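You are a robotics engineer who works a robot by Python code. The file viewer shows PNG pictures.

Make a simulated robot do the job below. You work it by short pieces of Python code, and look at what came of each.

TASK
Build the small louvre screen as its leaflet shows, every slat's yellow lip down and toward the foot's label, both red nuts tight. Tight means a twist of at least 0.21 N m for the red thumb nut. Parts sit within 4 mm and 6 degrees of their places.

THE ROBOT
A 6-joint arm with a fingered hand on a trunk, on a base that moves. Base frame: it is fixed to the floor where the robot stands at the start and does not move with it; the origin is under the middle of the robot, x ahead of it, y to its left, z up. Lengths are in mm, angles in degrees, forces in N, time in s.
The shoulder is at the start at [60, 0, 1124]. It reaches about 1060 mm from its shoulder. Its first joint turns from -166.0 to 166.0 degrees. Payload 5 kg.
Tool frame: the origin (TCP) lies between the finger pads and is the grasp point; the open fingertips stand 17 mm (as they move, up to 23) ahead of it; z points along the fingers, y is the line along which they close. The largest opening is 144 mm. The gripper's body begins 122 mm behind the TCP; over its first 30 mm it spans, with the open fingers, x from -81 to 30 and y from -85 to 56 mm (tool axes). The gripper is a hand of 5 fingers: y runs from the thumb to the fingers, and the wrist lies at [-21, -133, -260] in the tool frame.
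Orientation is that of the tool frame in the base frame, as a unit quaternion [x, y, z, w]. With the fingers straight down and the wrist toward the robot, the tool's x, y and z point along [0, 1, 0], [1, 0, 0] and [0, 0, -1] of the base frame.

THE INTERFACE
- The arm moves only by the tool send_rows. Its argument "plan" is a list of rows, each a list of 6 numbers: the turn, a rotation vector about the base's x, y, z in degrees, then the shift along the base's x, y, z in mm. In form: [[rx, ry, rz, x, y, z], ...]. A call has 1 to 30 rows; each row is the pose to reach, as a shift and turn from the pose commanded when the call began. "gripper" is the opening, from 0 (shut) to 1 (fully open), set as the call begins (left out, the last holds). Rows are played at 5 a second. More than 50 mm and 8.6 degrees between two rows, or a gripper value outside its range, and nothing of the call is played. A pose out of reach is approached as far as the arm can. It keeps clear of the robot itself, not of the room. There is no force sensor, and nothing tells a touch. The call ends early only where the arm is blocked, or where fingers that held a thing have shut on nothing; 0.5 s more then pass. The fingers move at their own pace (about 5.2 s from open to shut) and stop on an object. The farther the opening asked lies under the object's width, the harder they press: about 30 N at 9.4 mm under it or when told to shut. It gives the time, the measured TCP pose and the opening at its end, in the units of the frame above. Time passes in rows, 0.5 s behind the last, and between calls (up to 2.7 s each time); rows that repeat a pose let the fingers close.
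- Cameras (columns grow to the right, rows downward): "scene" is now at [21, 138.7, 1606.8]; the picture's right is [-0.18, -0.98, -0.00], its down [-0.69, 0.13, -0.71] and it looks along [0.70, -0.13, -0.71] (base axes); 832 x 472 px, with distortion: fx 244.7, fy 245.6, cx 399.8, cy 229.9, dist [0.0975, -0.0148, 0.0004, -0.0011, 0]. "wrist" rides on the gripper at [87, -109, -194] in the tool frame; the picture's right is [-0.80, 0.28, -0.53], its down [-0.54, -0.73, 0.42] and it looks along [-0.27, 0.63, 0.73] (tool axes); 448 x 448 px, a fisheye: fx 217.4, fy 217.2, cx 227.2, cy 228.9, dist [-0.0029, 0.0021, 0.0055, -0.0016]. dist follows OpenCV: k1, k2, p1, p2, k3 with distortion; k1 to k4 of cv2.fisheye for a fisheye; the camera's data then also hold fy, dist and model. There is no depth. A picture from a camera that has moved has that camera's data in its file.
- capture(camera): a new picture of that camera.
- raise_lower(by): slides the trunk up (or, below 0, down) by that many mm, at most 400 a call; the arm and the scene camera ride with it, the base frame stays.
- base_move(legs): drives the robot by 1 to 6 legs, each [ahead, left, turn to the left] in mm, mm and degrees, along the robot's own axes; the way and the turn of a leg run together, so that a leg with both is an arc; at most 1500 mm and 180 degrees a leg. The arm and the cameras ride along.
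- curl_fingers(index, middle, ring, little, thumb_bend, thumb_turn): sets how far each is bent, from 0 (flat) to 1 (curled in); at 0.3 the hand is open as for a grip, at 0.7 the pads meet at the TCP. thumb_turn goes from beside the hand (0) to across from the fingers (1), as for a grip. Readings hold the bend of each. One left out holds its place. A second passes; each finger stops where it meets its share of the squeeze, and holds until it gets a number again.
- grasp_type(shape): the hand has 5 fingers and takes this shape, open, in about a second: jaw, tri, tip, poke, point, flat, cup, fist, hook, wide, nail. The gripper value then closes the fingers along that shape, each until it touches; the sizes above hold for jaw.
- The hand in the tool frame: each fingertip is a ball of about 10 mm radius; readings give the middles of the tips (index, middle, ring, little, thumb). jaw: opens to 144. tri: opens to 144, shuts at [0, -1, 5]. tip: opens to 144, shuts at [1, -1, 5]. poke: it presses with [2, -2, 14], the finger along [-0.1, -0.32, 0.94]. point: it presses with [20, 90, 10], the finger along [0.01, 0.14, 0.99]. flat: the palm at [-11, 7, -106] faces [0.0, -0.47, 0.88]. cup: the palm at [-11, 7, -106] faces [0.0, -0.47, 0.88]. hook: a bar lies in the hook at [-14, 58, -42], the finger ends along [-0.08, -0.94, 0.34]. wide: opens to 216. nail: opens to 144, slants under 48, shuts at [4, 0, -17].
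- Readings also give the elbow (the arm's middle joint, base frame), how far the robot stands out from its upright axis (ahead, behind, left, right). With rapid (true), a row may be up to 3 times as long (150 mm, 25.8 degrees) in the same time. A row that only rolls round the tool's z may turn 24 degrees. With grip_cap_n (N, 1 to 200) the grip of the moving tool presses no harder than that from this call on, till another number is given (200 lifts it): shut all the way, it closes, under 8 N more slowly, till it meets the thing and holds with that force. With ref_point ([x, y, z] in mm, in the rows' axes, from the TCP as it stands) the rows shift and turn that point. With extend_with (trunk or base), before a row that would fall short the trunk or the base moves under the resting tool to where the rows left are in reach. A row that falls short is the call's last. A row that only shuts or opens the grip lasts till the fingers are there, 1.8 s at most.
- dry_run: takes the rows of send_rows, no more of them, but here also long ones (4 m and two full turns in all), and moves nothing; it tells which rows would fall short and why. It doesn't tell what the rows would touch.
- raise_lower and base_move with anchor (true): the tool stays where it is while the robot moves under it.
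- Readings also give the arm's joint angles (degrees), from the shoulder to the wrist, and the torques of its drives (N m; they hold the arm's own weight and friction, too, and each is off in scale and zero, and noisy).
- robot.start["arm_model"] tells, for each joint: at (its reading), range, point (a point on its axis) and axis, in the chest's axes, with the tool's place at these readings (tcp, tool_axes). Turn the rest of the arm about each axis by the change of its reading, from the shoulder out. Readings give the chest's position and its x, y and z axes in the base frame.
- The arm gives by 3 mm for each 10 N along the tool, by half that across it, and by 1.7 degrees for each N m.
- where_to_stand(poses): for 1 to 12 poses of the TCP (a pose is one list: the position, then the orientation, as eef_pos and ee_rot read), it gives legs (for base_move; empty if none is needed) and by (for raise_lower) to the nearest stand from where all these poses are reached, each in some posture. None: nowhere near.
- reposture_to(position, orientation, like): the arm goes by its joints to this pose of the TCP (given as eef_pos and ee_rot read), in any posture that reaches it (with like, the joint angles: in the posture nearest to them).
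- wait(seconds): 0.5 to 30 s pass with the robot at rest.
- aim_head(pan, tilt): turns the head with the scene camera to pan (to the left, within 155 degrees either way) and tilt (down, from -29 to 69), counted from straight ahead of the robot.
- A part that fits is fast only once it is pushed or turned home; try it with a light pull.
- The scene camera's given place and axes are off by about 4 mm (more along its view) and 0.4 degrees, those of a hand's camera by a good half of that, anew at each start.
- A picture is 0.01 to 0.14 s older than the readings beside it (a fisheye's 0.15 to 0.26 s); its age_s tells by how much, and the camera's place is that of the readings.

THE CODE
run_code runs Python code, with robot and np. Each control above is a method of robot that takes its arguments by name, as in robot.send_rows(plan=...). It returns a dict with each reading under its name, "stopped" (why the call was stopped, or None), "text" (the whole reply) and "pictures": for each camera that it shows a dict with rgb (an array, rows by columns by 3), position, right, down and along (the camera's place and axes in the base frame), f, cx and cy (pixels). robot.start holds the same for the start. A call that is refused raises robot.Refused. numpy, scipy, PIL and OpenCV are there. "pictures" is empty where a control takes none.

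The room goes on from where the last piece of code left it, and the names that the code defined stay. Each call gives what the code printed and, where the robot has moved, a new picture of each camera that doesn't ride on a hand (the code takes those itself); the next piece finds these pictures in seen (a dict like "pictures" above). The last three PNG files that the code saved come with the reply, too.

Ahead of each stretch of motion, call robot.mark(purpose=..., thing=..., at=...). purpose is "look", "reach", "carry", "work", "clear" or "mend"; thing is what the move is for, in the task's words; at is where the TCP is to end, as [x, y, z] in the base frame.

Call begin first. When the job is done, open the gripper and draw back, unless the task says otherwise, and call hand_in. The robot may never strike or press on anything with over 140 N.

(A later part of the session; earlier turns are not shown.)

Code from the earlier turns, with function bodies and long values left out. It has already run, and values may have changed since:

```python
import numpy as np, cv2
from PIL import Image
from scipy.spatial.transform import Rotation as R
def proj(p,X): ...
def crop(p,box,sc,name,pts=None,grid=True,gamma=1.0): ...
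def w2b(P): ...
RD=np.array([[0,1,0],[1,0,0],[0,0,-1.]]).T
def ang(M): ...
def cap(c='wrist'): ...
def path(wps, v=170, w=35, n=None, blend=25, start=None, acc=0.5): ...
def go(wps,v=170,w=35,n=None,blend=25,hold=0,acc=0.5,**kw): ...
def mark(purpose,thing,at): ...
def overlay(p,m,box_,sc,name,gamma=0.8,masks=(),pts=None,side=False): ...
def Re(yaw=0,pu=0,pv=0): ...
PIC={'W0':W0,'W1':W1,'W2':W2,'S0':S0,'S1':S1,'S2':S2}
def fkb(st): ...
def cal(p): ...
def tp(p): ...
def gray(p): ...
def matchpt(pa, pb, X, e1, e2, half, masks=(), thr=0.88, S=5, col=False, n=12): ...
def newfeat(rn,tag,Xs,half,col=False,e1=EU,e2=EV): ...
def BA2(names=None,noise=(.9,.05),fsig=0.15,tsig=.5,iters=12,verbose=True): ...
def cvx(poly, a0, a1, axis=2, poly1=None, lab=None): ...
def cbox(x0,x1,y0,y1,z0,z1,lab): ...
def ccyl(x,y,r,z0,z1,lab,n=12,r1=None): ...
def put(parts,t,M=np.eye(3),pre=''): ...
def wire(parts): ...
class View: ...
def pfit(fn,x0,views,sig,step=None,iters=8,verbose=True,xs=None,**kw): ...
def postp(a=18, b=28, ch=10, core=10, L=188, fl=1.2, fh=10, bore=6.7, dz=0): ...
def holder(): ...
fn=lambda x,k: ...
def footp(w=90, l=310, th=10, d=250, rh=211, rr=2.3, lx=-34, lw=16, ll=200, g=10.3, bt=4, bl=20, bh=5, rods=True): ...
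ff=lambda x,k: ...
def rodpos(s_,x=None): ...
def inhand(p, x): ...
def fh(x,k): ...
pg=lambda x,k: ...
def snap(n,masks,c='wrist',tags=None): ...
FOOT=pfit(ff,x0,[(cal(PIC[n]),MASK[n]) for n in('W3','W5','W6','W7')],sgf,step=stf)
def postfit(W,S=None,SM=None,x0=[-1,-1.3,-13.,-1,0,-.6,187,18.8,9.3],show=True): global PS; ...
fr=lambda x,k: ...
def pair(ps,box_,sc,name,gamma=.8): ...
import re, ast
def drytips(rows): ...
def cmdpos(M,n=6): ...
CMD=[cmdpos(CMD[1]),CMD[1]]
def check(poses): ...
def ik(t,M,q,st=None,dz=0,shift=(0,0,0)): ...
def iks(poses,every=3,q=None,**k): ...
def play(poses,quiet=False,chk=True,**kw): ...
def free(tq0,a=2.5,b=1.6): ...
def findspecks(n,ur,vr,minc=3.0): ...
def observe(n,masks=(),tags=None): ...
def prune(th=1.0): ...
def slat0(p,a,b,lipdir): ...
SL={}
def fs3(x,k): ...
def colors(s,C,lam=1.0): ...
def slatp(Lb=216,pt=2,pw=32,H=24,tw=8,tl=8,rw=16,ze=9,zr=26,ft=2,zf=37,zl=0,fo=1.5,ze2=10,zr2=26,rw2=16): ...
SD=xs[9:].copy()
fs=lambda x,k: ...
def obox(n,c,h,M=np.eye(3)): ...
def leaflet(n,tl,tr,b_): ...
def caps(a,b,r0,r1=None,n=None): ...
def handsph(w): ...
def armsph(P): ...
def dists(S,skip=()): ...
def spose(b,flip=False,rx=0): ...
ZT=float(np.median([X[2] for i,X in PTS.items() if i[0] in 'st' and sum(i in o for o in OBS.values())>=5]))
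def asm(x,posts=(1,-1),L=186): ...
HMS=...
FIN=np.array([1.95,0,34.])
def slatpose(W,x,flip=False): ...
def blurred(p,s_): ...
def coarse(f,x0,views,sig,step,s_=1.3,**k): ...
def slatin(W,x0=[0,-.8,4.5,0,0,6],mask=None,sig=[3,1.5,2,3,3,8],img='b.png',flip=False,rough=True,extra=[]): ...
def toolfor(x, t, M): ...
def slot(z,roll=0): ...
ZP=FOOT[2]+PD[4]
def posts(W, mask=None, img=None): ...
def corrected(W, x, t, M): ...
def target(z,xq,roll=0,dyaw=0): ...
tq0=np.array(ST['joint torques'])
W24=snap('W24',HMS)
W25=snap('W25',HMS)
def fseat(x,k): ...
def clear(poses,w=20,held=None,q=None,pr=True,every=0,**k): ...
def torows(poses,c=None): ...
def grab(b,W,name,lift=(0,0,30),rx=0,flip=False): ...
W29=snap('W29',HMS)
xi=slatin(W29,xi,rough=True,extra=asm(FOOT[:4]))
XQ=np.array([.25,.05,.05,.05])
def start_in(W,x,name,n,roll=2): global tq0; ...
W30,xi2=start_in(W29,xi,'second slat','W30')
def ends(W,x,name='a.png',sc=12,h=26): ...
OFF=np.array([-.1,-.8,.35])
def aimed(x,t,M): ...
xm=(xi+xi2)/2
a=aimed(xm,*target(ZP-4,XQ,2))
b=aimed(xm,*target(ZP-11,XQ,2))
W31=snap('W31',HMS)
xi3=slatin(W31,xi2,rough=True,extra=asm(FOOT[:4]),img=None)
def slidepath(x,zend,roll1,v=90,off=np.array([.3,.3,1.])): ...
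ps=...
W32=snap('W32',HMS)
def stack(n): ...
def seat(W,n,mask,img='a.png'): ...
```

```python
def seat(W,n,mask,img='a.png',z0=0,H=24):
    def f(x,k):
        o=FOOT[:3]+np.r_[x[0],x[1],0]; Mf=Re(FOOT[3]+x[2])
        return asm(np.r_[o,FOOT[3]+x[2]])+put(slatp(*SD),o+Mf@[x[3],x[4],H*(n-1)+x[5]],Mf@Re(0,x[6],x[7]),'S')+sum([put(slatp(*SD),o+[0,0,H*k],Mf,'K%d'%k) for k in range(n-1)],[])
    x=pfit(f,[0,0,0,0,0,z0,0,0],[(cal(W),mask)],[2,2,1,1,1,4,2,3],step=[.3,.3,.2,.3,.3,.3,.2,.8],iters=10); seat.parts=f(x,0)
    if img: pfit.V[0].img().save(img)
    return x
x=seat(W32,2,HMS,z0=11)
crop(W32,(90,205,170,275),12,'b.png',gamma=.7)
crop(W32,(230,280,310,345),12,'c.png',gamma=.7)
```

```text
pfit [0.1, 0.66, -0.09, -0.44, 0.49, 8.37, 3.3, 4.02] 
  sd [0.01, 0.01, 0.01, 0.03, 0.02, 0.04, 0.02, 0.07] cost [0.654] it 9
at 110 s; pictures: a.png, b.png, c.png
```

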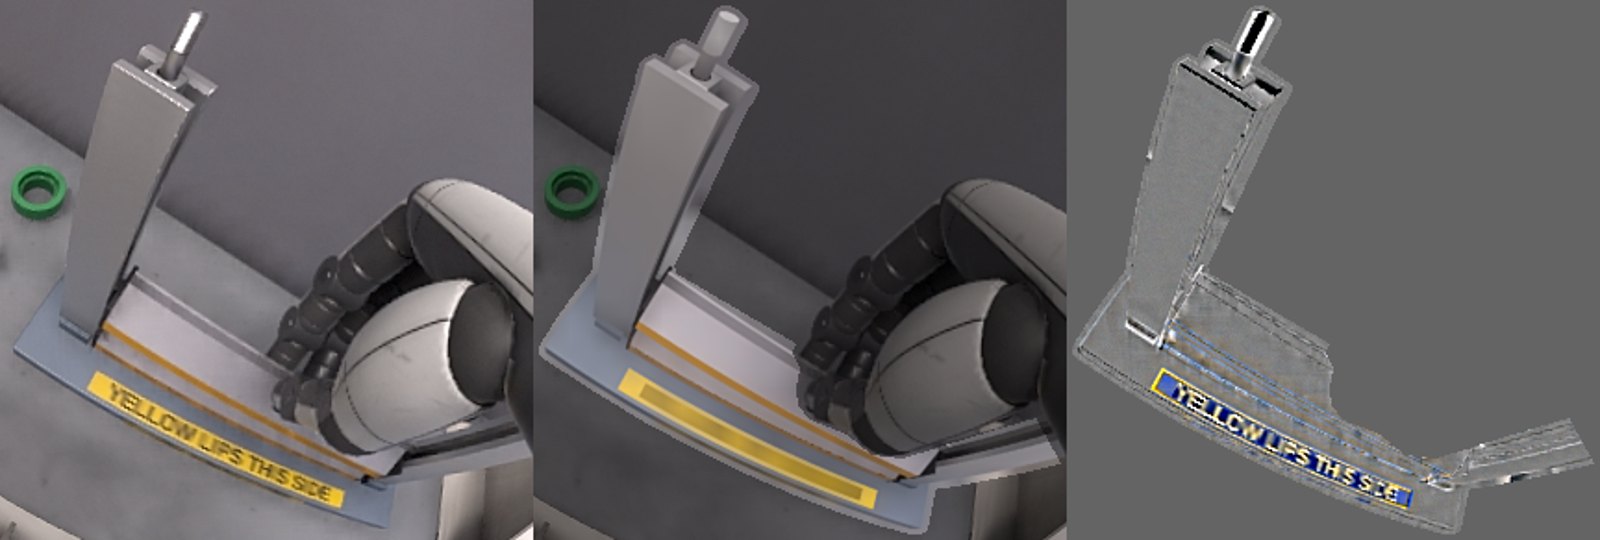

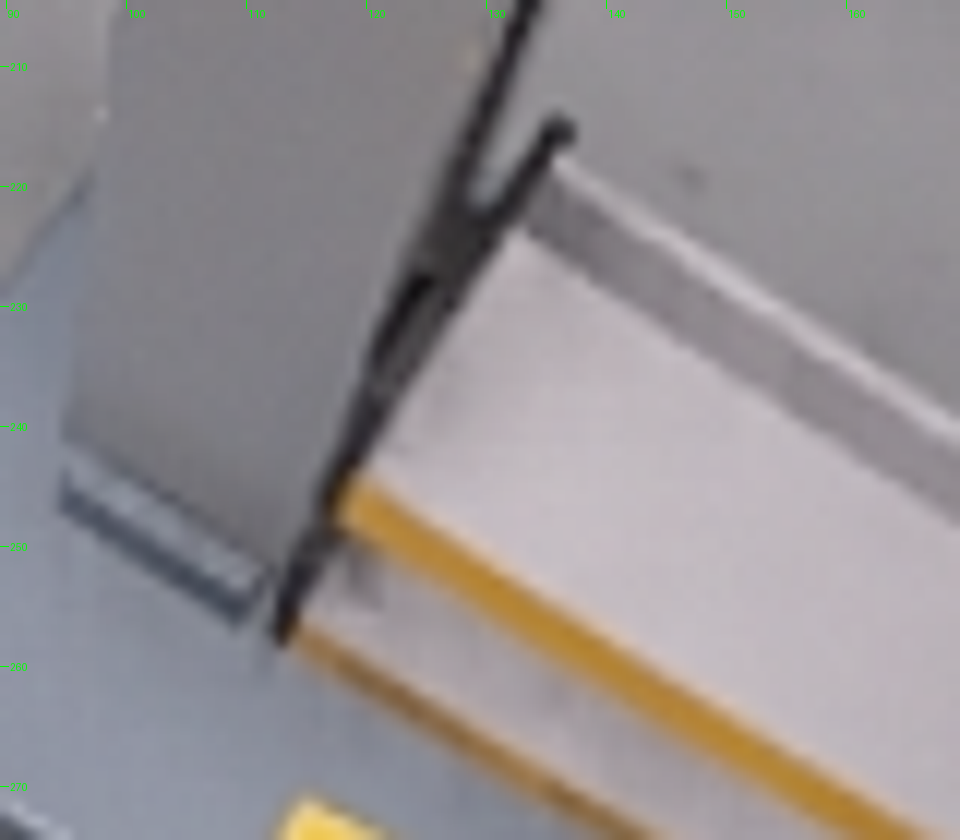

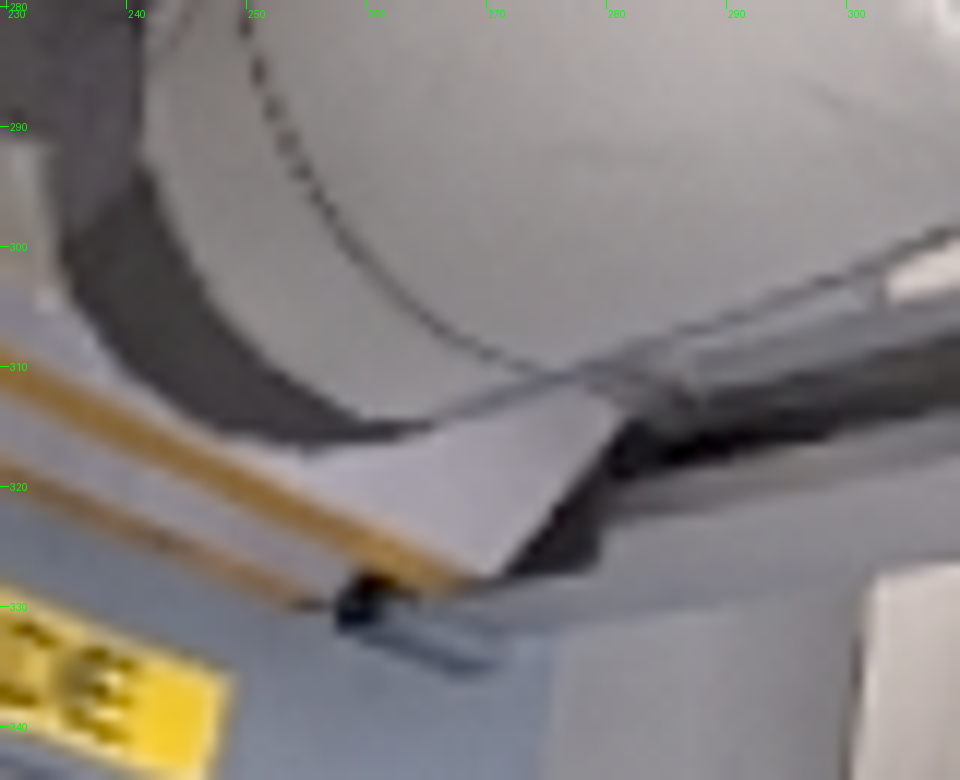

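```python
c=CMD[0].copy(); Mc=CMD[1]
mark('mend','second slat',c+[0,2,2.5])
go([(c+[0,.5,10],Mc),(c+[0,3,9.5],Mc),(c+[0,2,2.5],Mc)],v=20,blend=1,hold=1,acc=.3)
W33=snap('W33',HMS); print(tp(W33)[0]-CMD[0]); x=seat(W33,2,HMS,z0=tp(W33)[0][2]-892.6)
```

```text
t 111.7 pos [1026.1  302.7  901.5] ang [-2.49, -1.45, -0.92] cmd [1026.3  305.1  892.8] [-2.34, -0.97, -0.96] w 2.2 stop None
  q [-20.2, 22.1, 0.0, 115.9, -73.1, 18.5, 80.9] tq [-0.62, -17.63, 0.46, -10.81, -0.15, -1.43, -0.06] chest z 1124.9
  tips [[10.6, 7.3, 4.2], [-13.2, 8.2, 3.1], [-36.2, -6.0, -92.7], [-52.8, -7.3, -99.9], [-1.6, -10.9, 3.8]] [0.71, 0.71, 1.0, 1.0, 0.7, 1.0]
{'o': 15, 'oo': 4, 'f': 2, 't': 1, 'h': 1, 'c': 1, 's': 12, 'k': 1}
W33 37 dx [-0.63, 0.24, 1.1, -0.04, -0.09, -0.04] med 0.05
[ 0.3 -1.9  8.5]
pfit [0.21, 0.53, -0.2, 1.97, -0.04, 5.92, 1.37, -3.96] 
  sd [0.01, 0.01, 0.01, 0.03, 0.03, 0.04, 0.02, 0.06] cost [0.693] it 9
at 112 s; pictures: scene, a.png
```

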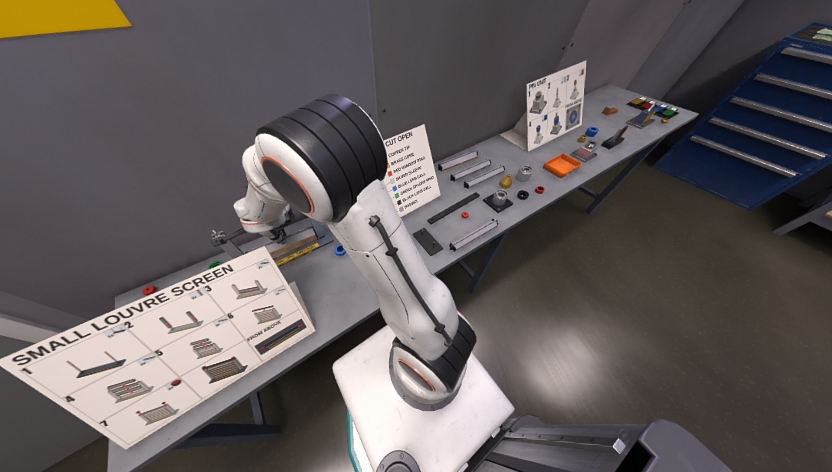

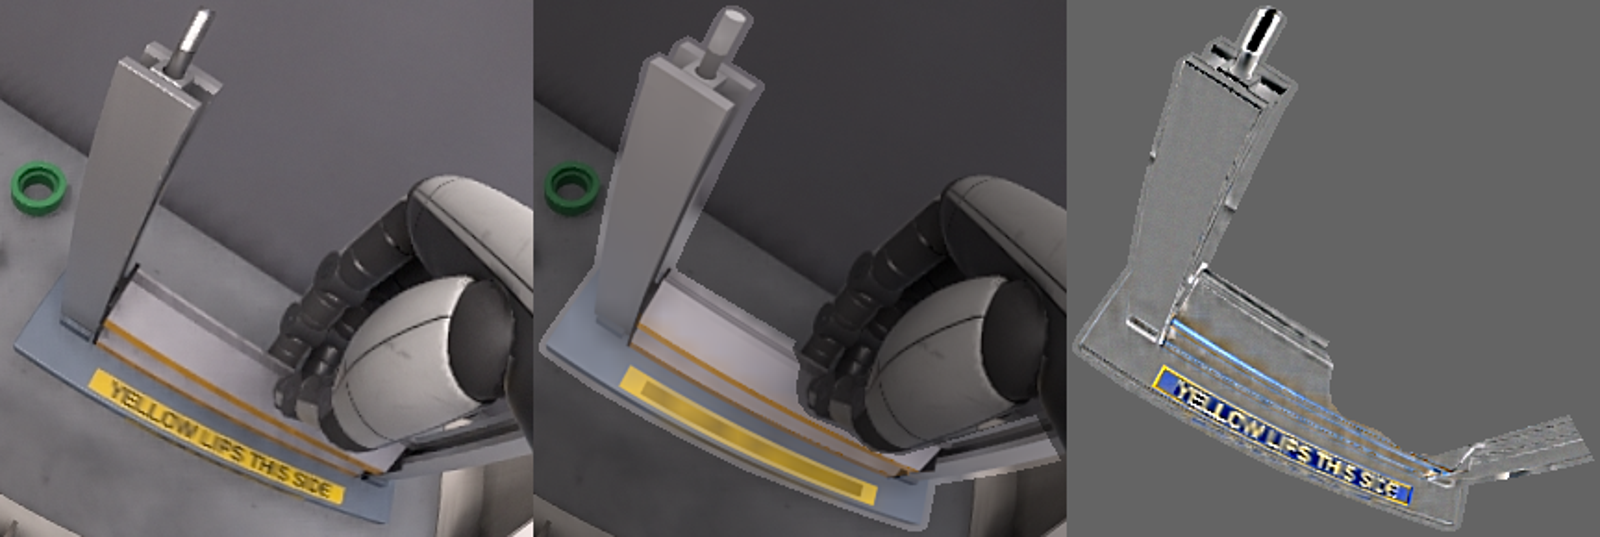

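```python
def seat2(W,n,mask,xs,img='a.png',H=24):
    def f(x,k):
        o=FOOT[:3]+np.r_[x[0],x[1],0]; Mf=Re(FOOT[3]+x[2])
        return asm(np.r_[o,FOOT[3]+x[2]])+put(slatp(*SD),o+Mf@[x[3],x[4],H*(n-1)+x[5]],Mf@Re(x[11],x[6],x[7]),'S')+put(slatp(*SD),o+Mf@[x[8],x[9],H*(n-2)+x[10]],Mf,'K')+sum([put(slatp(*SD),o+[0,0,H*k],Mf,'K%d'%k) for k in range(n-2)],[])
    x0=np.zeros(12); x0[5:8]=xs
    x=pfit(f,x0,[(cal(W),mask)],[2,2,1,1,1,4,2,3,1,1,.3,.5],step=[.3,.3,.2,.3,.3,.3,.2,.8,.3,.3,.3,.2],iters=14); seat2.parts=f(x,0)
    if img: pfit.V[0].img().save(img)
    return x
xa=seat2(W32,2,HMS,[8.4,3.3,4],None); xb=seat2(W33,2,HMS,[8.4,3.3,4])
overlay(cal(W33),wire(seat2.parts),(100,205,150,265),16,'b.png',gamma=.6,side=True)
crop(W25,(10,165,75,225),14,'c.png',gamma=.6)
```

```text
pfit [0.02, 0.64, -0.1, -0.8, 0.63, 9.85, 4.14, 3.1, 0.64, 1.03, 0.46, 0.42] 
  sd [0.01, 0.01, 0.01, 0.03, 0.02, 0.06, 0.03, 0.07, 0.04, 0.06, 0.09, 0.02] cost [0.631] it 13
pfit [0.16, 0.49, -0.16, -0.77, 0.73, 9.56, 3.9, 3.7, 0.54, 1.22, 0.36, 0.33] 
  sd [0.01, 0.01, 0.01, 0.04, 0.02, 0.07, 0.04, 0.08, 0.04, 0.06, 0.09, 0.02] cost [0.595] it 13
at 112 s; pictures: a.png, b.png, c.png
```

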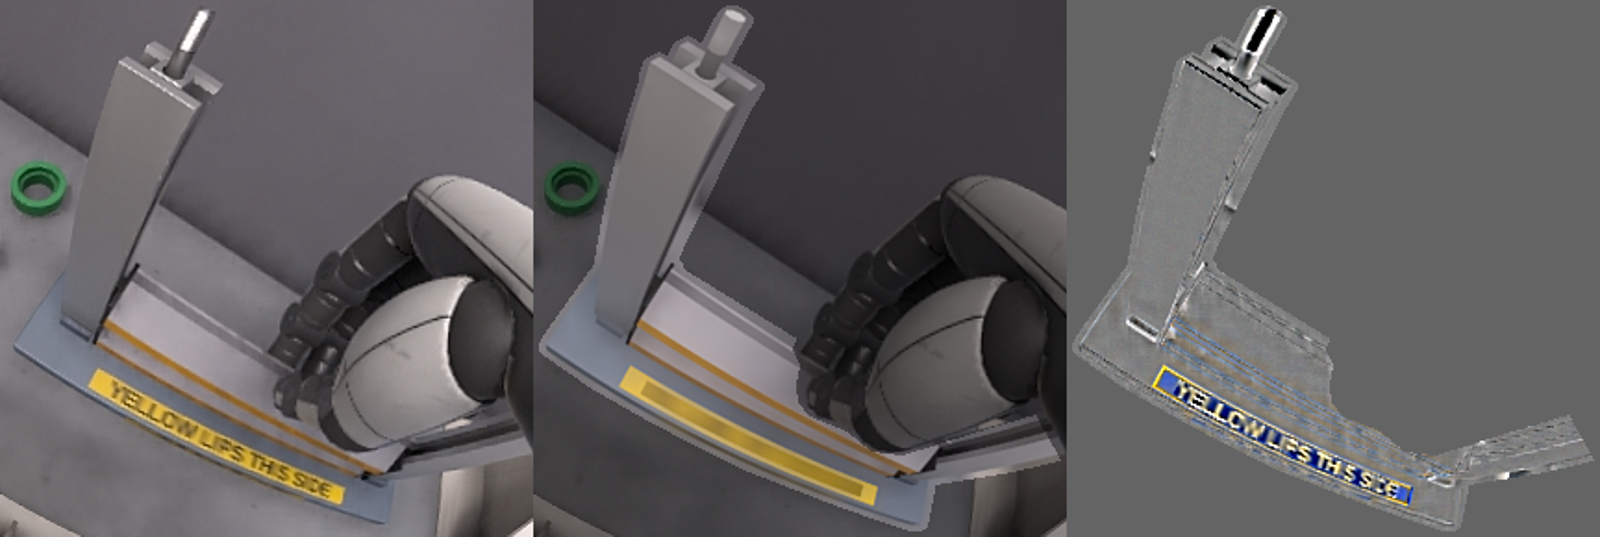

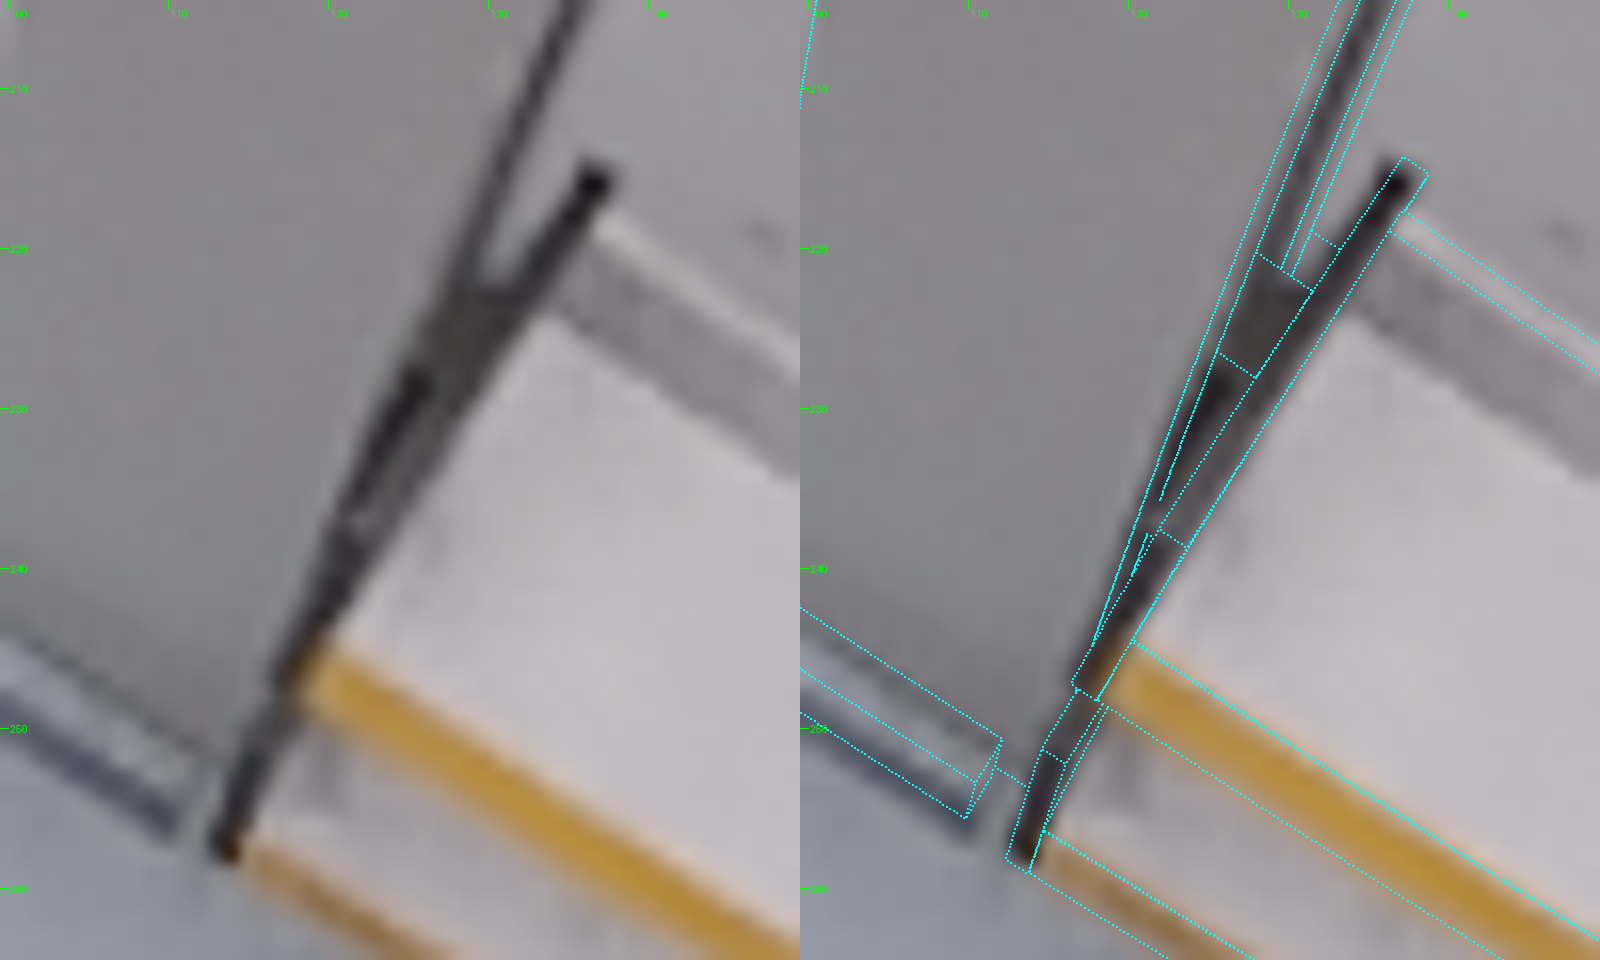

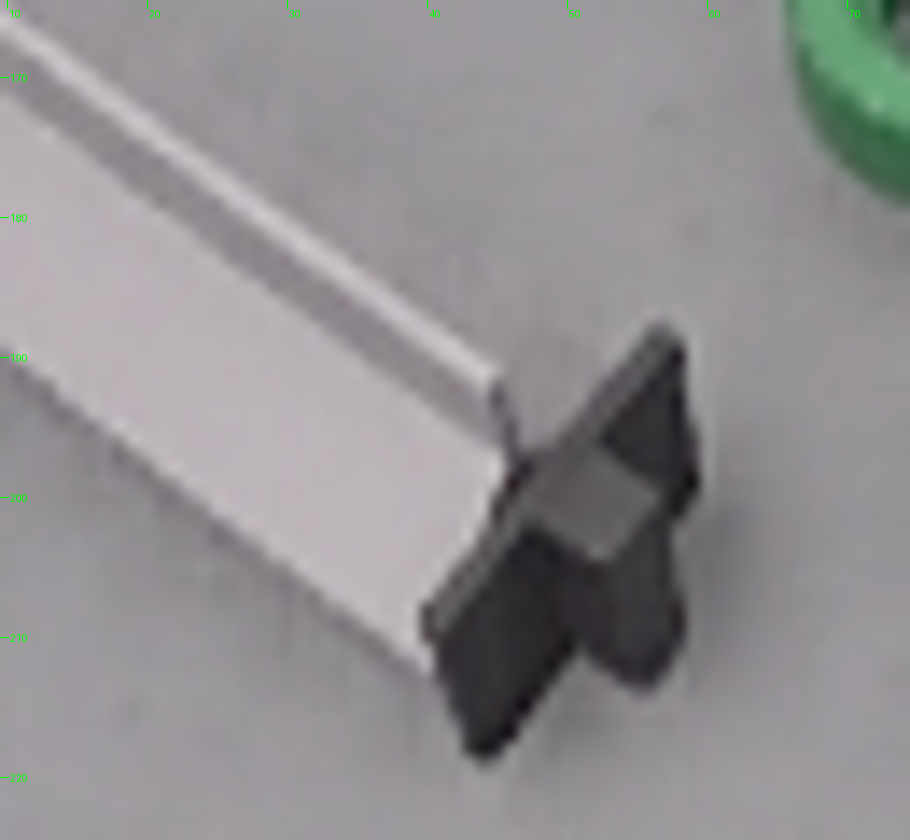

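```python
def xin(W,t,M):
    tt,Mt=tp(W); return np.r_[Mt.T@(t+M@FIN-tt),R.from_matrix(RD@Mt.T@M).as_euler('ZXY',degrees=True)]
def seatpose(x,n,H=24):
    o=FOOT[:3]+np.r_[x[0],x[1],0]; Mf=Re(FOOT[3]+x[2]); return o+Mf@[x[3],x[4],H*(n-1)+x[5]],Mf@Re(x[11],x[6],x[7])
ts,Ms=seatpose(xb,2); xh=xin(W33,ts,Ms); print(ts,xh,slatpose(W33,xh)[0])
def sp(dv,dz,pitch,roll=3.0): return aimed(xh,np.array([ts[0]+.2,ts[1]+dv,ts[2]+dz]),Re(FOOT[3],pitch,roll))
wps=[sp(.5,2,3),sp(2,6,1.3),sp(3.5,5.5,1.0),sp(3,-1,.5),sp(2,-8.5,0,2)]
for t,M in wps: print(t,ang(M))
ps=path(wps,v=18,w=8,blend=1,acc=.3); ps+=[ps[-1]]; clear(ps,w=2)
if min(v[0] for v in clear.best.values())>=12:
    mark('mend','second slat',ps[-1][0]); play(ps)
    W34=snap('W34',HMS); print(tp(W34)[0]-CMD[0]); dz=tp(W34)[0][2]-tp(W33)[0][2]+xb[5]; xc=seat2(W34,2,HMS,[dz,max(0,(dz-2)/2),2])
```

```text
[1020.4  303.8  865.7] [-1.8 -2.   1.8  2.1  4.9  5.1] [1020.4  303.8  865.7]
[1026.4  305.1  903. ] [-2.8 -2.2 -1.9]
[1026.4  307.6  907. ] [-2.7 -2.2 -3.6]
[1026.4  309.3  906.5] [-2.7 -2.2 -3.9]
[1026.5  309.1  900. ] [-2.7 -2.2 -4.4]
[1025.8  308.4  892.5] [-2.7 -3.3 -4.8]
12 rows;  clear {('hand', 'louvre'): (23, 10), ('hand', 'postR'): (35, 0), ('arm', 'louvre'): (9, 11)} 
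  qmin [-23.   22.2 114.9 -83.9  18.   80.5] qmax [-20.1  23.9 115.8 -73.8  23.7  89.1] qend [-23.   23.9 115.7 -83.9  23.7  89.1] maxstep [0.8 0.4 0.5 2.9 1.8 3. ]
at 112 s; pictures: none, as the robot has not moved
```

```python
wps=[sp(.5,2,3,4),sp(2,6,1.3,4.2),sp(3.5,5.5,1.0,4.2),sp(3,-1,.8,4.5),sp(2,-8.5,.8,4.8)]
for t,M in wps: print(t,ang(M))
ps=path(wps,v=18,w=8,blend=1,acc=.3); ps+=[ps[-1]]; clear(ps,w=2)
if min(v[0] for v in clear.best.values())>=12:
    mark('mend','second slat',ps[-1][0]); play(ps)
    W34=snap('W34',HMS); print(tp(W34)[0]-CMD[0]); dz=tp(W34)[0][2]-tp(W33)[0][2]+xb[5]; xc=seat2(W34,2,HMS,[dz,max(0,(dz-2)/2),2])
```

```text
[1027.1  305.1  902.9] [-2.7 -1.2 -1.9]
[1027.2  307.6  906.8] [-2.7 -1.  -3.6]
[1027.2  309.3  906.3] [-2.7 -1.  -3.9]
[1027.4  308.9  899.8] [-2.7 -0.7 -4.1]
[1027.6  307.9  892.3] [-2.7 -0.4 -4.1]
12 rows;  clear {('hand', 'louvre'): (31, 0), ('hand', 'postR'): (35, 0), ('arm', 'louvre'): (24, 0)} 
  qmin [-22.   22.5 113.4 -73.3  18.1  74.8] qmax [-20.1  24.5 115.4 -69.7  23.3  81.3] qend [-21.9  24.5 113.4 -71.3  22.8  76.6] maxstep [0.7 0.4 0.7 1.  1.9 2.2]
t 114.3 pos [1027.4  304.8  901.4] ang [-2.79, -0.77, -4.39] cmd [1027.6  307.9  892.3] [-2.67, -0.44, -4.14] w 1.7 stop None
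  q [-22.0, 23.3, 0.0, 113.7, -70.5, 23.7, 75.1] tq [-1.54, -17.26, 0.35, -11.75, -0.21, -2.16, 0.04] chest z 1124.9
  tips [[11.1, 6.4, 4.2], [-13.2, 8.2, 3.1], [-36.2, -6.0, -92.7], [-52.8, -7.3, -99.9], [-3.9, -11.4, 3.2]] [0.71, 0.71, 1.0, 1.0, 0.7, 1.0]
{'o': 19, 'oo': 8, 'f': 2, 't': 1, 'h': 1, 'c': 1, 's': 10, 'k': 1}
W34 43 dx [-0.94, 0.23, 0.37, -0.03, -0.04, 0.27] med 0.076
[-0.4 -2.5  8.3]
Traceback (most recent call last):
  File "code87", line 6, in <module>
    W34=snap('W34',HMS); print(tp(W34)[0]-CMD[0]); dz=tp(W34)[0][2]-tp(W33)[0][2]+xb[5]; xc=seat2(W34,2,HMS,[dz,max(0,(dz-2)/2),2])
                                                                                            ~~~~~^^^^^^^^^^^^^^^^^^^^^^^^^^^^^^^^^^
  File "code85", line 6, in seat2
    x=pfit(f,x0,[(cal(W),mask)],[2,2,1,1,1,4,2,3,1,1,.3,.5],step=[.3,.3,.2,.3,.3,.3,.2,.8,.3,.3,.3,.2],iters=14); seat2.parts=f(x,0)
  File "code25", line 83, in pfit
    Vs=[View(p,fn(x,k),masks,**kw) for k,(p,masks) in enumerate(views)]; prev=None
        ~~~~^^^^^^^^^^^^^^^^^^^^^^
  File "code25", line 49, in __init__
    s.B=sp.csr_matrix((np.r_[(1-fx)*(1-fy),fx*(1-fy),(1-fx)*fy,fx*fy],(np.tile(np.arange(len(px)),4),np.r_[iy*s.gw+ix,iy*s.gw+ix+1,(iy+1)*s.gw+ix,(iy+1)*s.gw+ix+1])),shape=(len(px),s.gw*s.gh))
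        ^^^^^^^^^^^^^
AttributeError: 'function' object has no attribute 'csr_matrix'
at 114 s; pictures: scene
```

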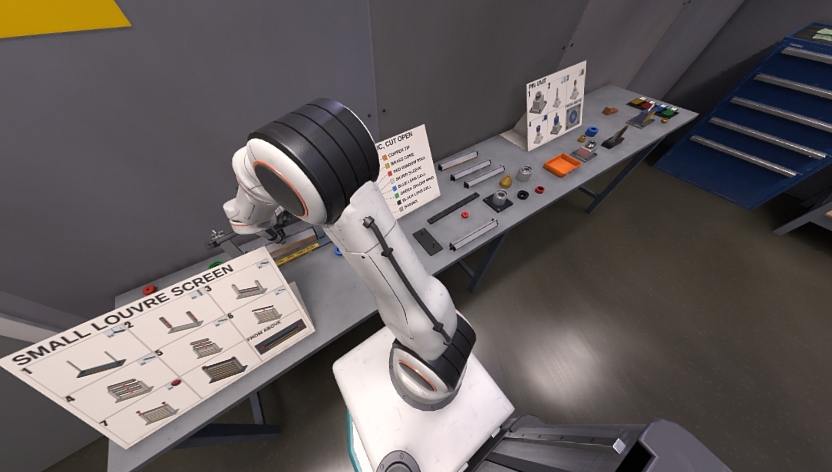

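```python
import scipy.sparse as sp
xc=seat2(W34,2,HMS,[9,3.7,3])
overlay(cal(W34),wire(seat2.parts),(100,200,155,262),15,'b.png',gamma=.6,side=True)
S9=cap('scene'); crop(S9,(260,215,340,275),14,'c.png',gamma=.6)
```

```text
pfit [0.11, 0.35, -0.09, -0.85, 1.09, 9.53, 3.97, 3.69, 0.5, 1.04, 0.34, 0.28] 
  sd [0.01, 0.01, 0.01, 0.04, 0.03, 0.07, 0.03, 0.08, 0.04, 0.05, 0.1, 0.02] cost [0.577] it 12
at 114 s; pictures: a.png, b.png, c.png
```

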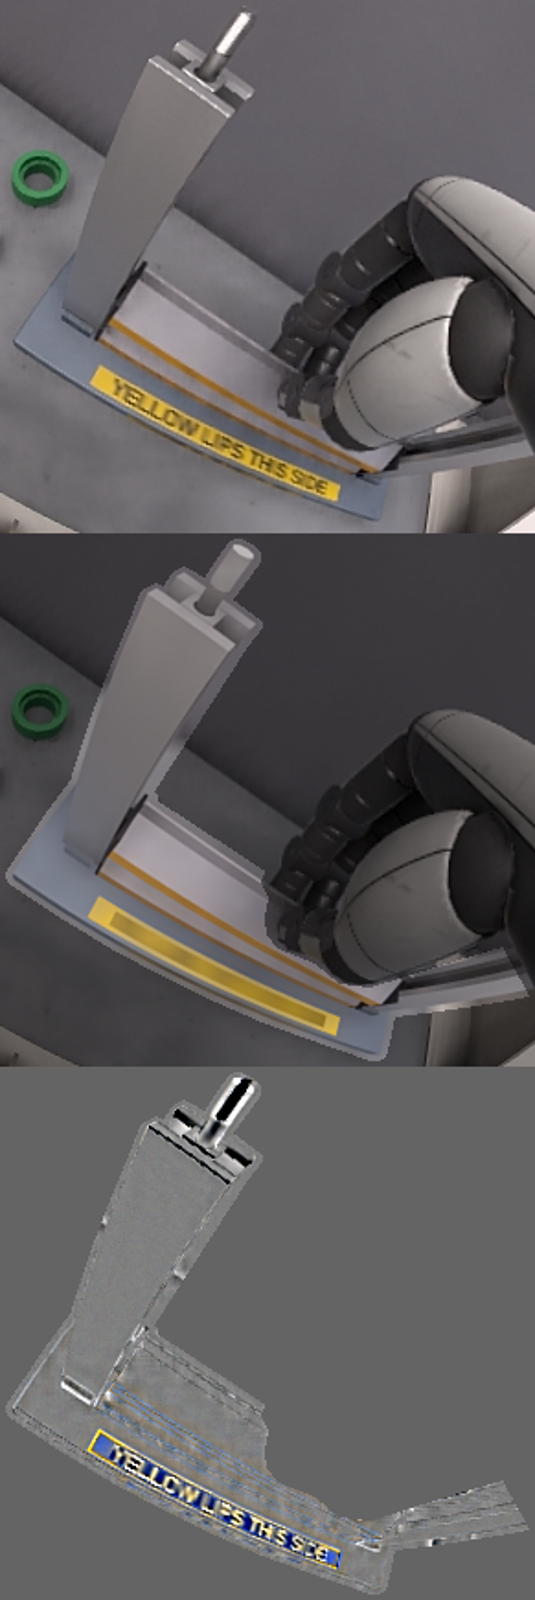

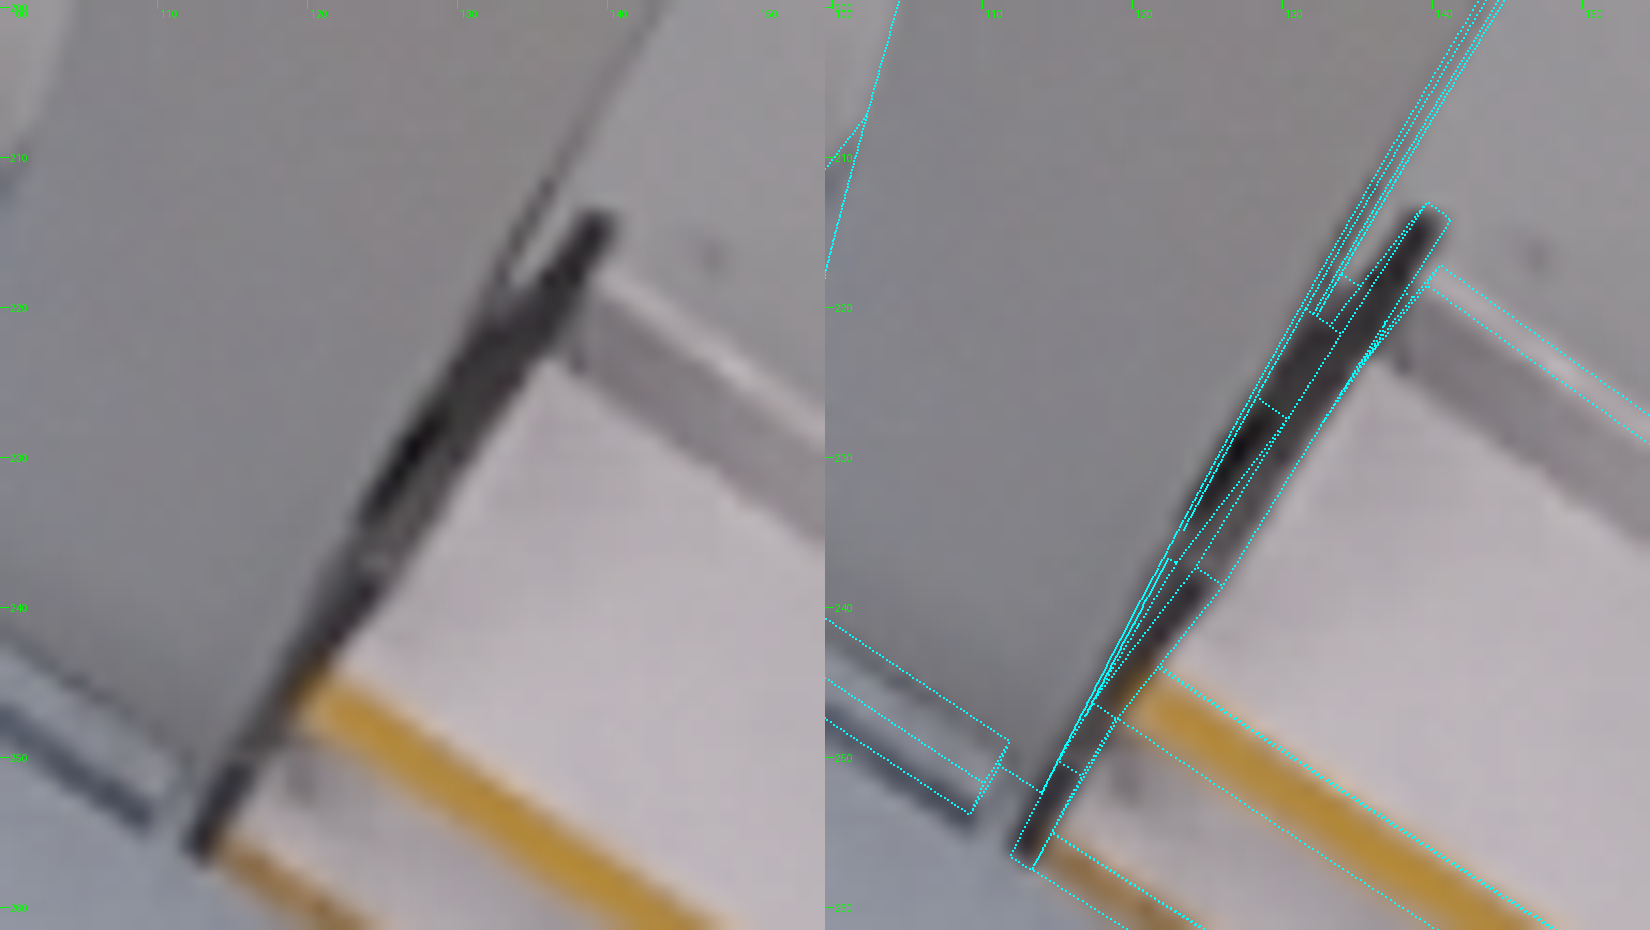

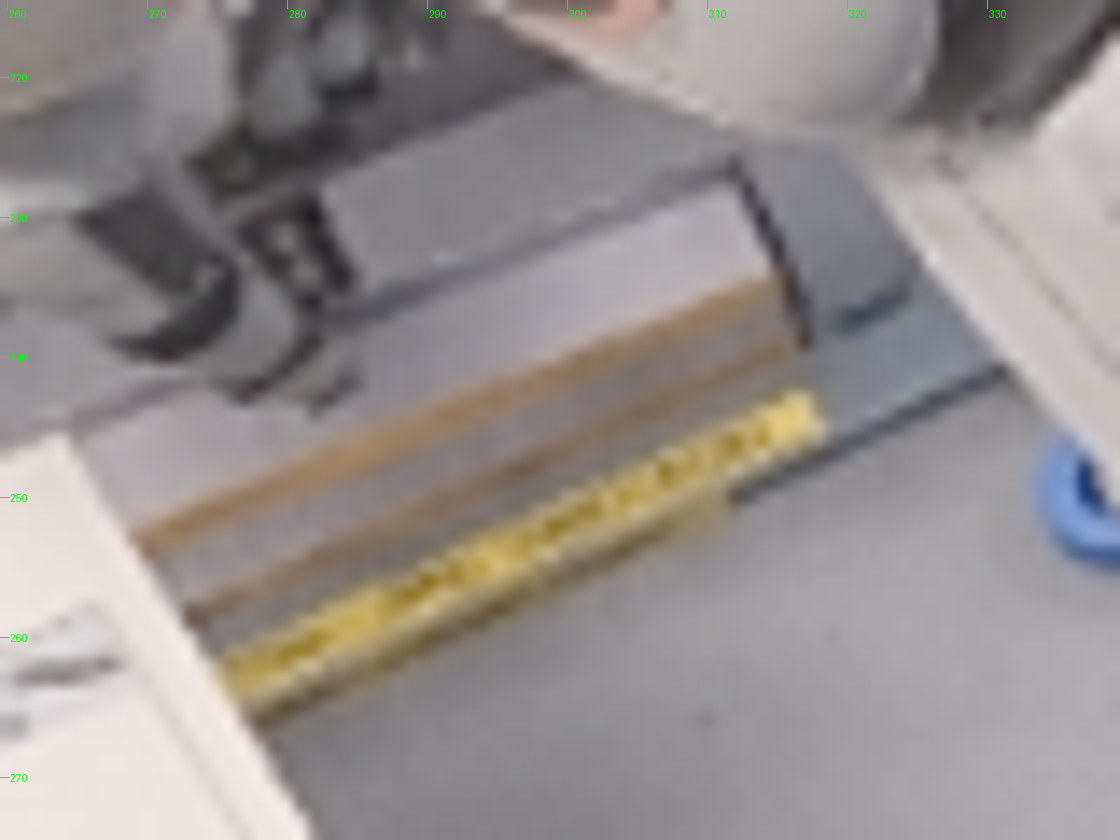

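```python
print([k for k in PIC])
def slatp2(d):
    Lb,pt,pw,H,tw,tl,rw,ze,zr,ft,zf,zl,fo,ze2,zr2,rw2=d[:16]; ir,iff=d[16:18]
    P=[]; h=Lb/2
    for s_,n in((-1,'a'),(1,'b')):
        y=sorted((s_*h,s_*(h+pt))); P.append(cbox(-pw/2,pw/2,*y,0,H,'e'+n)); y=sorted((s_*(h+pt),s_*(h+pt+tl))); P.append(cbox(-tw/2,tw/2,*y,0,H,'t'+n))
    P.append(cvx([(-rw,ze),(fo,zr),(fo,zr-2.8),(-rw+1.4,ze-1.4)],-h+ir,h-ir,axis=1,lab='r'))
    P.append(cvx([(rw2,ze2),(fo,zr2),(fo,zr2-2.8),(rw2-1.4,ze2-1.4)],-h+ir,h-ir,axis=1,lab='q'))
    P.append(cbox(fo-ft/2,fo+ft/2,-h+iff,h-iff,25,zf,'n'))
    P.append(cbox(-rw+.1,-rw+2,-h,h,zl,ze-.5,'y')); P.append(cbox(rw2-2,rw2-.1,-h,h,ze2-4,ze2-.5,'z'))
    return P
def endcrop(W,pt,h=17,sc=14):
    c=proj(cal(W),pt).round().astype(int); crop(W,(c[0]-h,c[1]-h,c[0]+h,c[1]+h),sc,'/tmp/t.bmp',gamma=.6,grid=False); return np.array(Image.open('/tmp/t.bmp'))
cands=[]
for n,W in PIC.items():
    if not n.startswith('W'): continue
    for b in 'ABCG':
        if b not in SL or (b=='B' and int(re.sub(r'\D','',n))>27) or (b=='A' and int(re.sub(r'\D','',n))>17): continue
        for s_ in(1,-1):
            p=np.r_[SL[b][:2],ZT]+Re(SL[b][2])@[0,s_*109,20]; q=proj(cal(W),p); d=np.linalg.norm(p-w2b(W['position'])) if np.linalg.norm(w2b(W['position'])-tp(W)[0])<245 and np.linalg.norm(w2b(W['position'])-tp(W)[0])>233 else np.linalg.norm(p-W['position'])
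            if np.linalg.norm(q-228)<225 and d<420: cands.append((round(d),n,b,s_,q.round().tolist(),p))
cands.sort(key=lambda c:c[0]); print([c[:5] for c in cands[:24]])
ims=[endcrop(PIC[c[1]],c[5]) for c in cands[:24]]
for k,nm in ((0,'a.png'),(12,'b.png')):
    I=ims[k:k+12]; I+=[I[0]*0]*(12-len(I)); Image.fromarray(np.concatenate([np.concatenate(I[i:i+4],1) for i in (0,4,8)],0)).save(nm)
```

```text
['W0', 'W1', 'W2', 'S0', 'S1', 'S2', 'W3', 'W4', 'W5', 'W6', 'S3', 'W7', 'S4', 'W8', 'S5', 'W9', 'S6', 'W10', 'W11', 'W12', 'W13', 'W14', 'W15', 'S7', 'W16', 'W17', 'W18', 'W19', 'W20', 'W21', 'W22', 'S8', 'W23', 'W24', 'W25', 'W26', 'W27', 'W28', 'W29', 'W30', 'W31', 'W32', 'W33', 'W34']
[(258, 'W20', 'B', -1, [228.0, 381.0]), (258, 'W27', 'B', 1, [127.0, 236.0]), (270, 'W25', 'G', 1, [50.0, 200.0]), (278, 'W19', 'B', -1, [221.0, 372.0]), (284, 'W34', 'G', 1, [51.0, 201.0]), (295, 'W33', 'G', 1, [53.0, 206.0]), (296, 'W32', 'G', 1, [53.0, 206.0]), (304, 'W26', 'G', 1, [58.0, 215.0]), (307, 'W21', 'B', -1, [210.0, 356.0]), (311, 'W27', 'C', -1, [17.0, 174.0]), (312, 'W28', 'C', -1, [16.0, 174.0]), (323, 'W27', 'B', -1, [270.0, 318.0]), (357, 'W25', 'B', -1, [276.0, 433.0]), (360, 'W3', 'B', 1, [106.0, 299.0]), (361, 'W4', 'B', 1, [106.0, 298.0]), (374, 'W17', 'A', -1, [106.0, 341.0]), (375, 'W14', 'B', 1, [126.0, 262.0]), (377, 'W11', 'G', 1, [129.0, 275.0]), (378, 'W13', 'B', 1, [125.0, 260.0]), (384, 'W3', 'C', -1, [182.0, 372.0]), (384, 'W26', 'B', -1, [263.0, 423.0]), (385, 'W4', 'C', -1, [182.0, 370.0]), (386, 'W18', 'B', -1, [154.0, 397.0]), (389, 'W10', 'G', 1, [128.0, 277.0])]
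at 114 s; pictures: a.png, b.png
```

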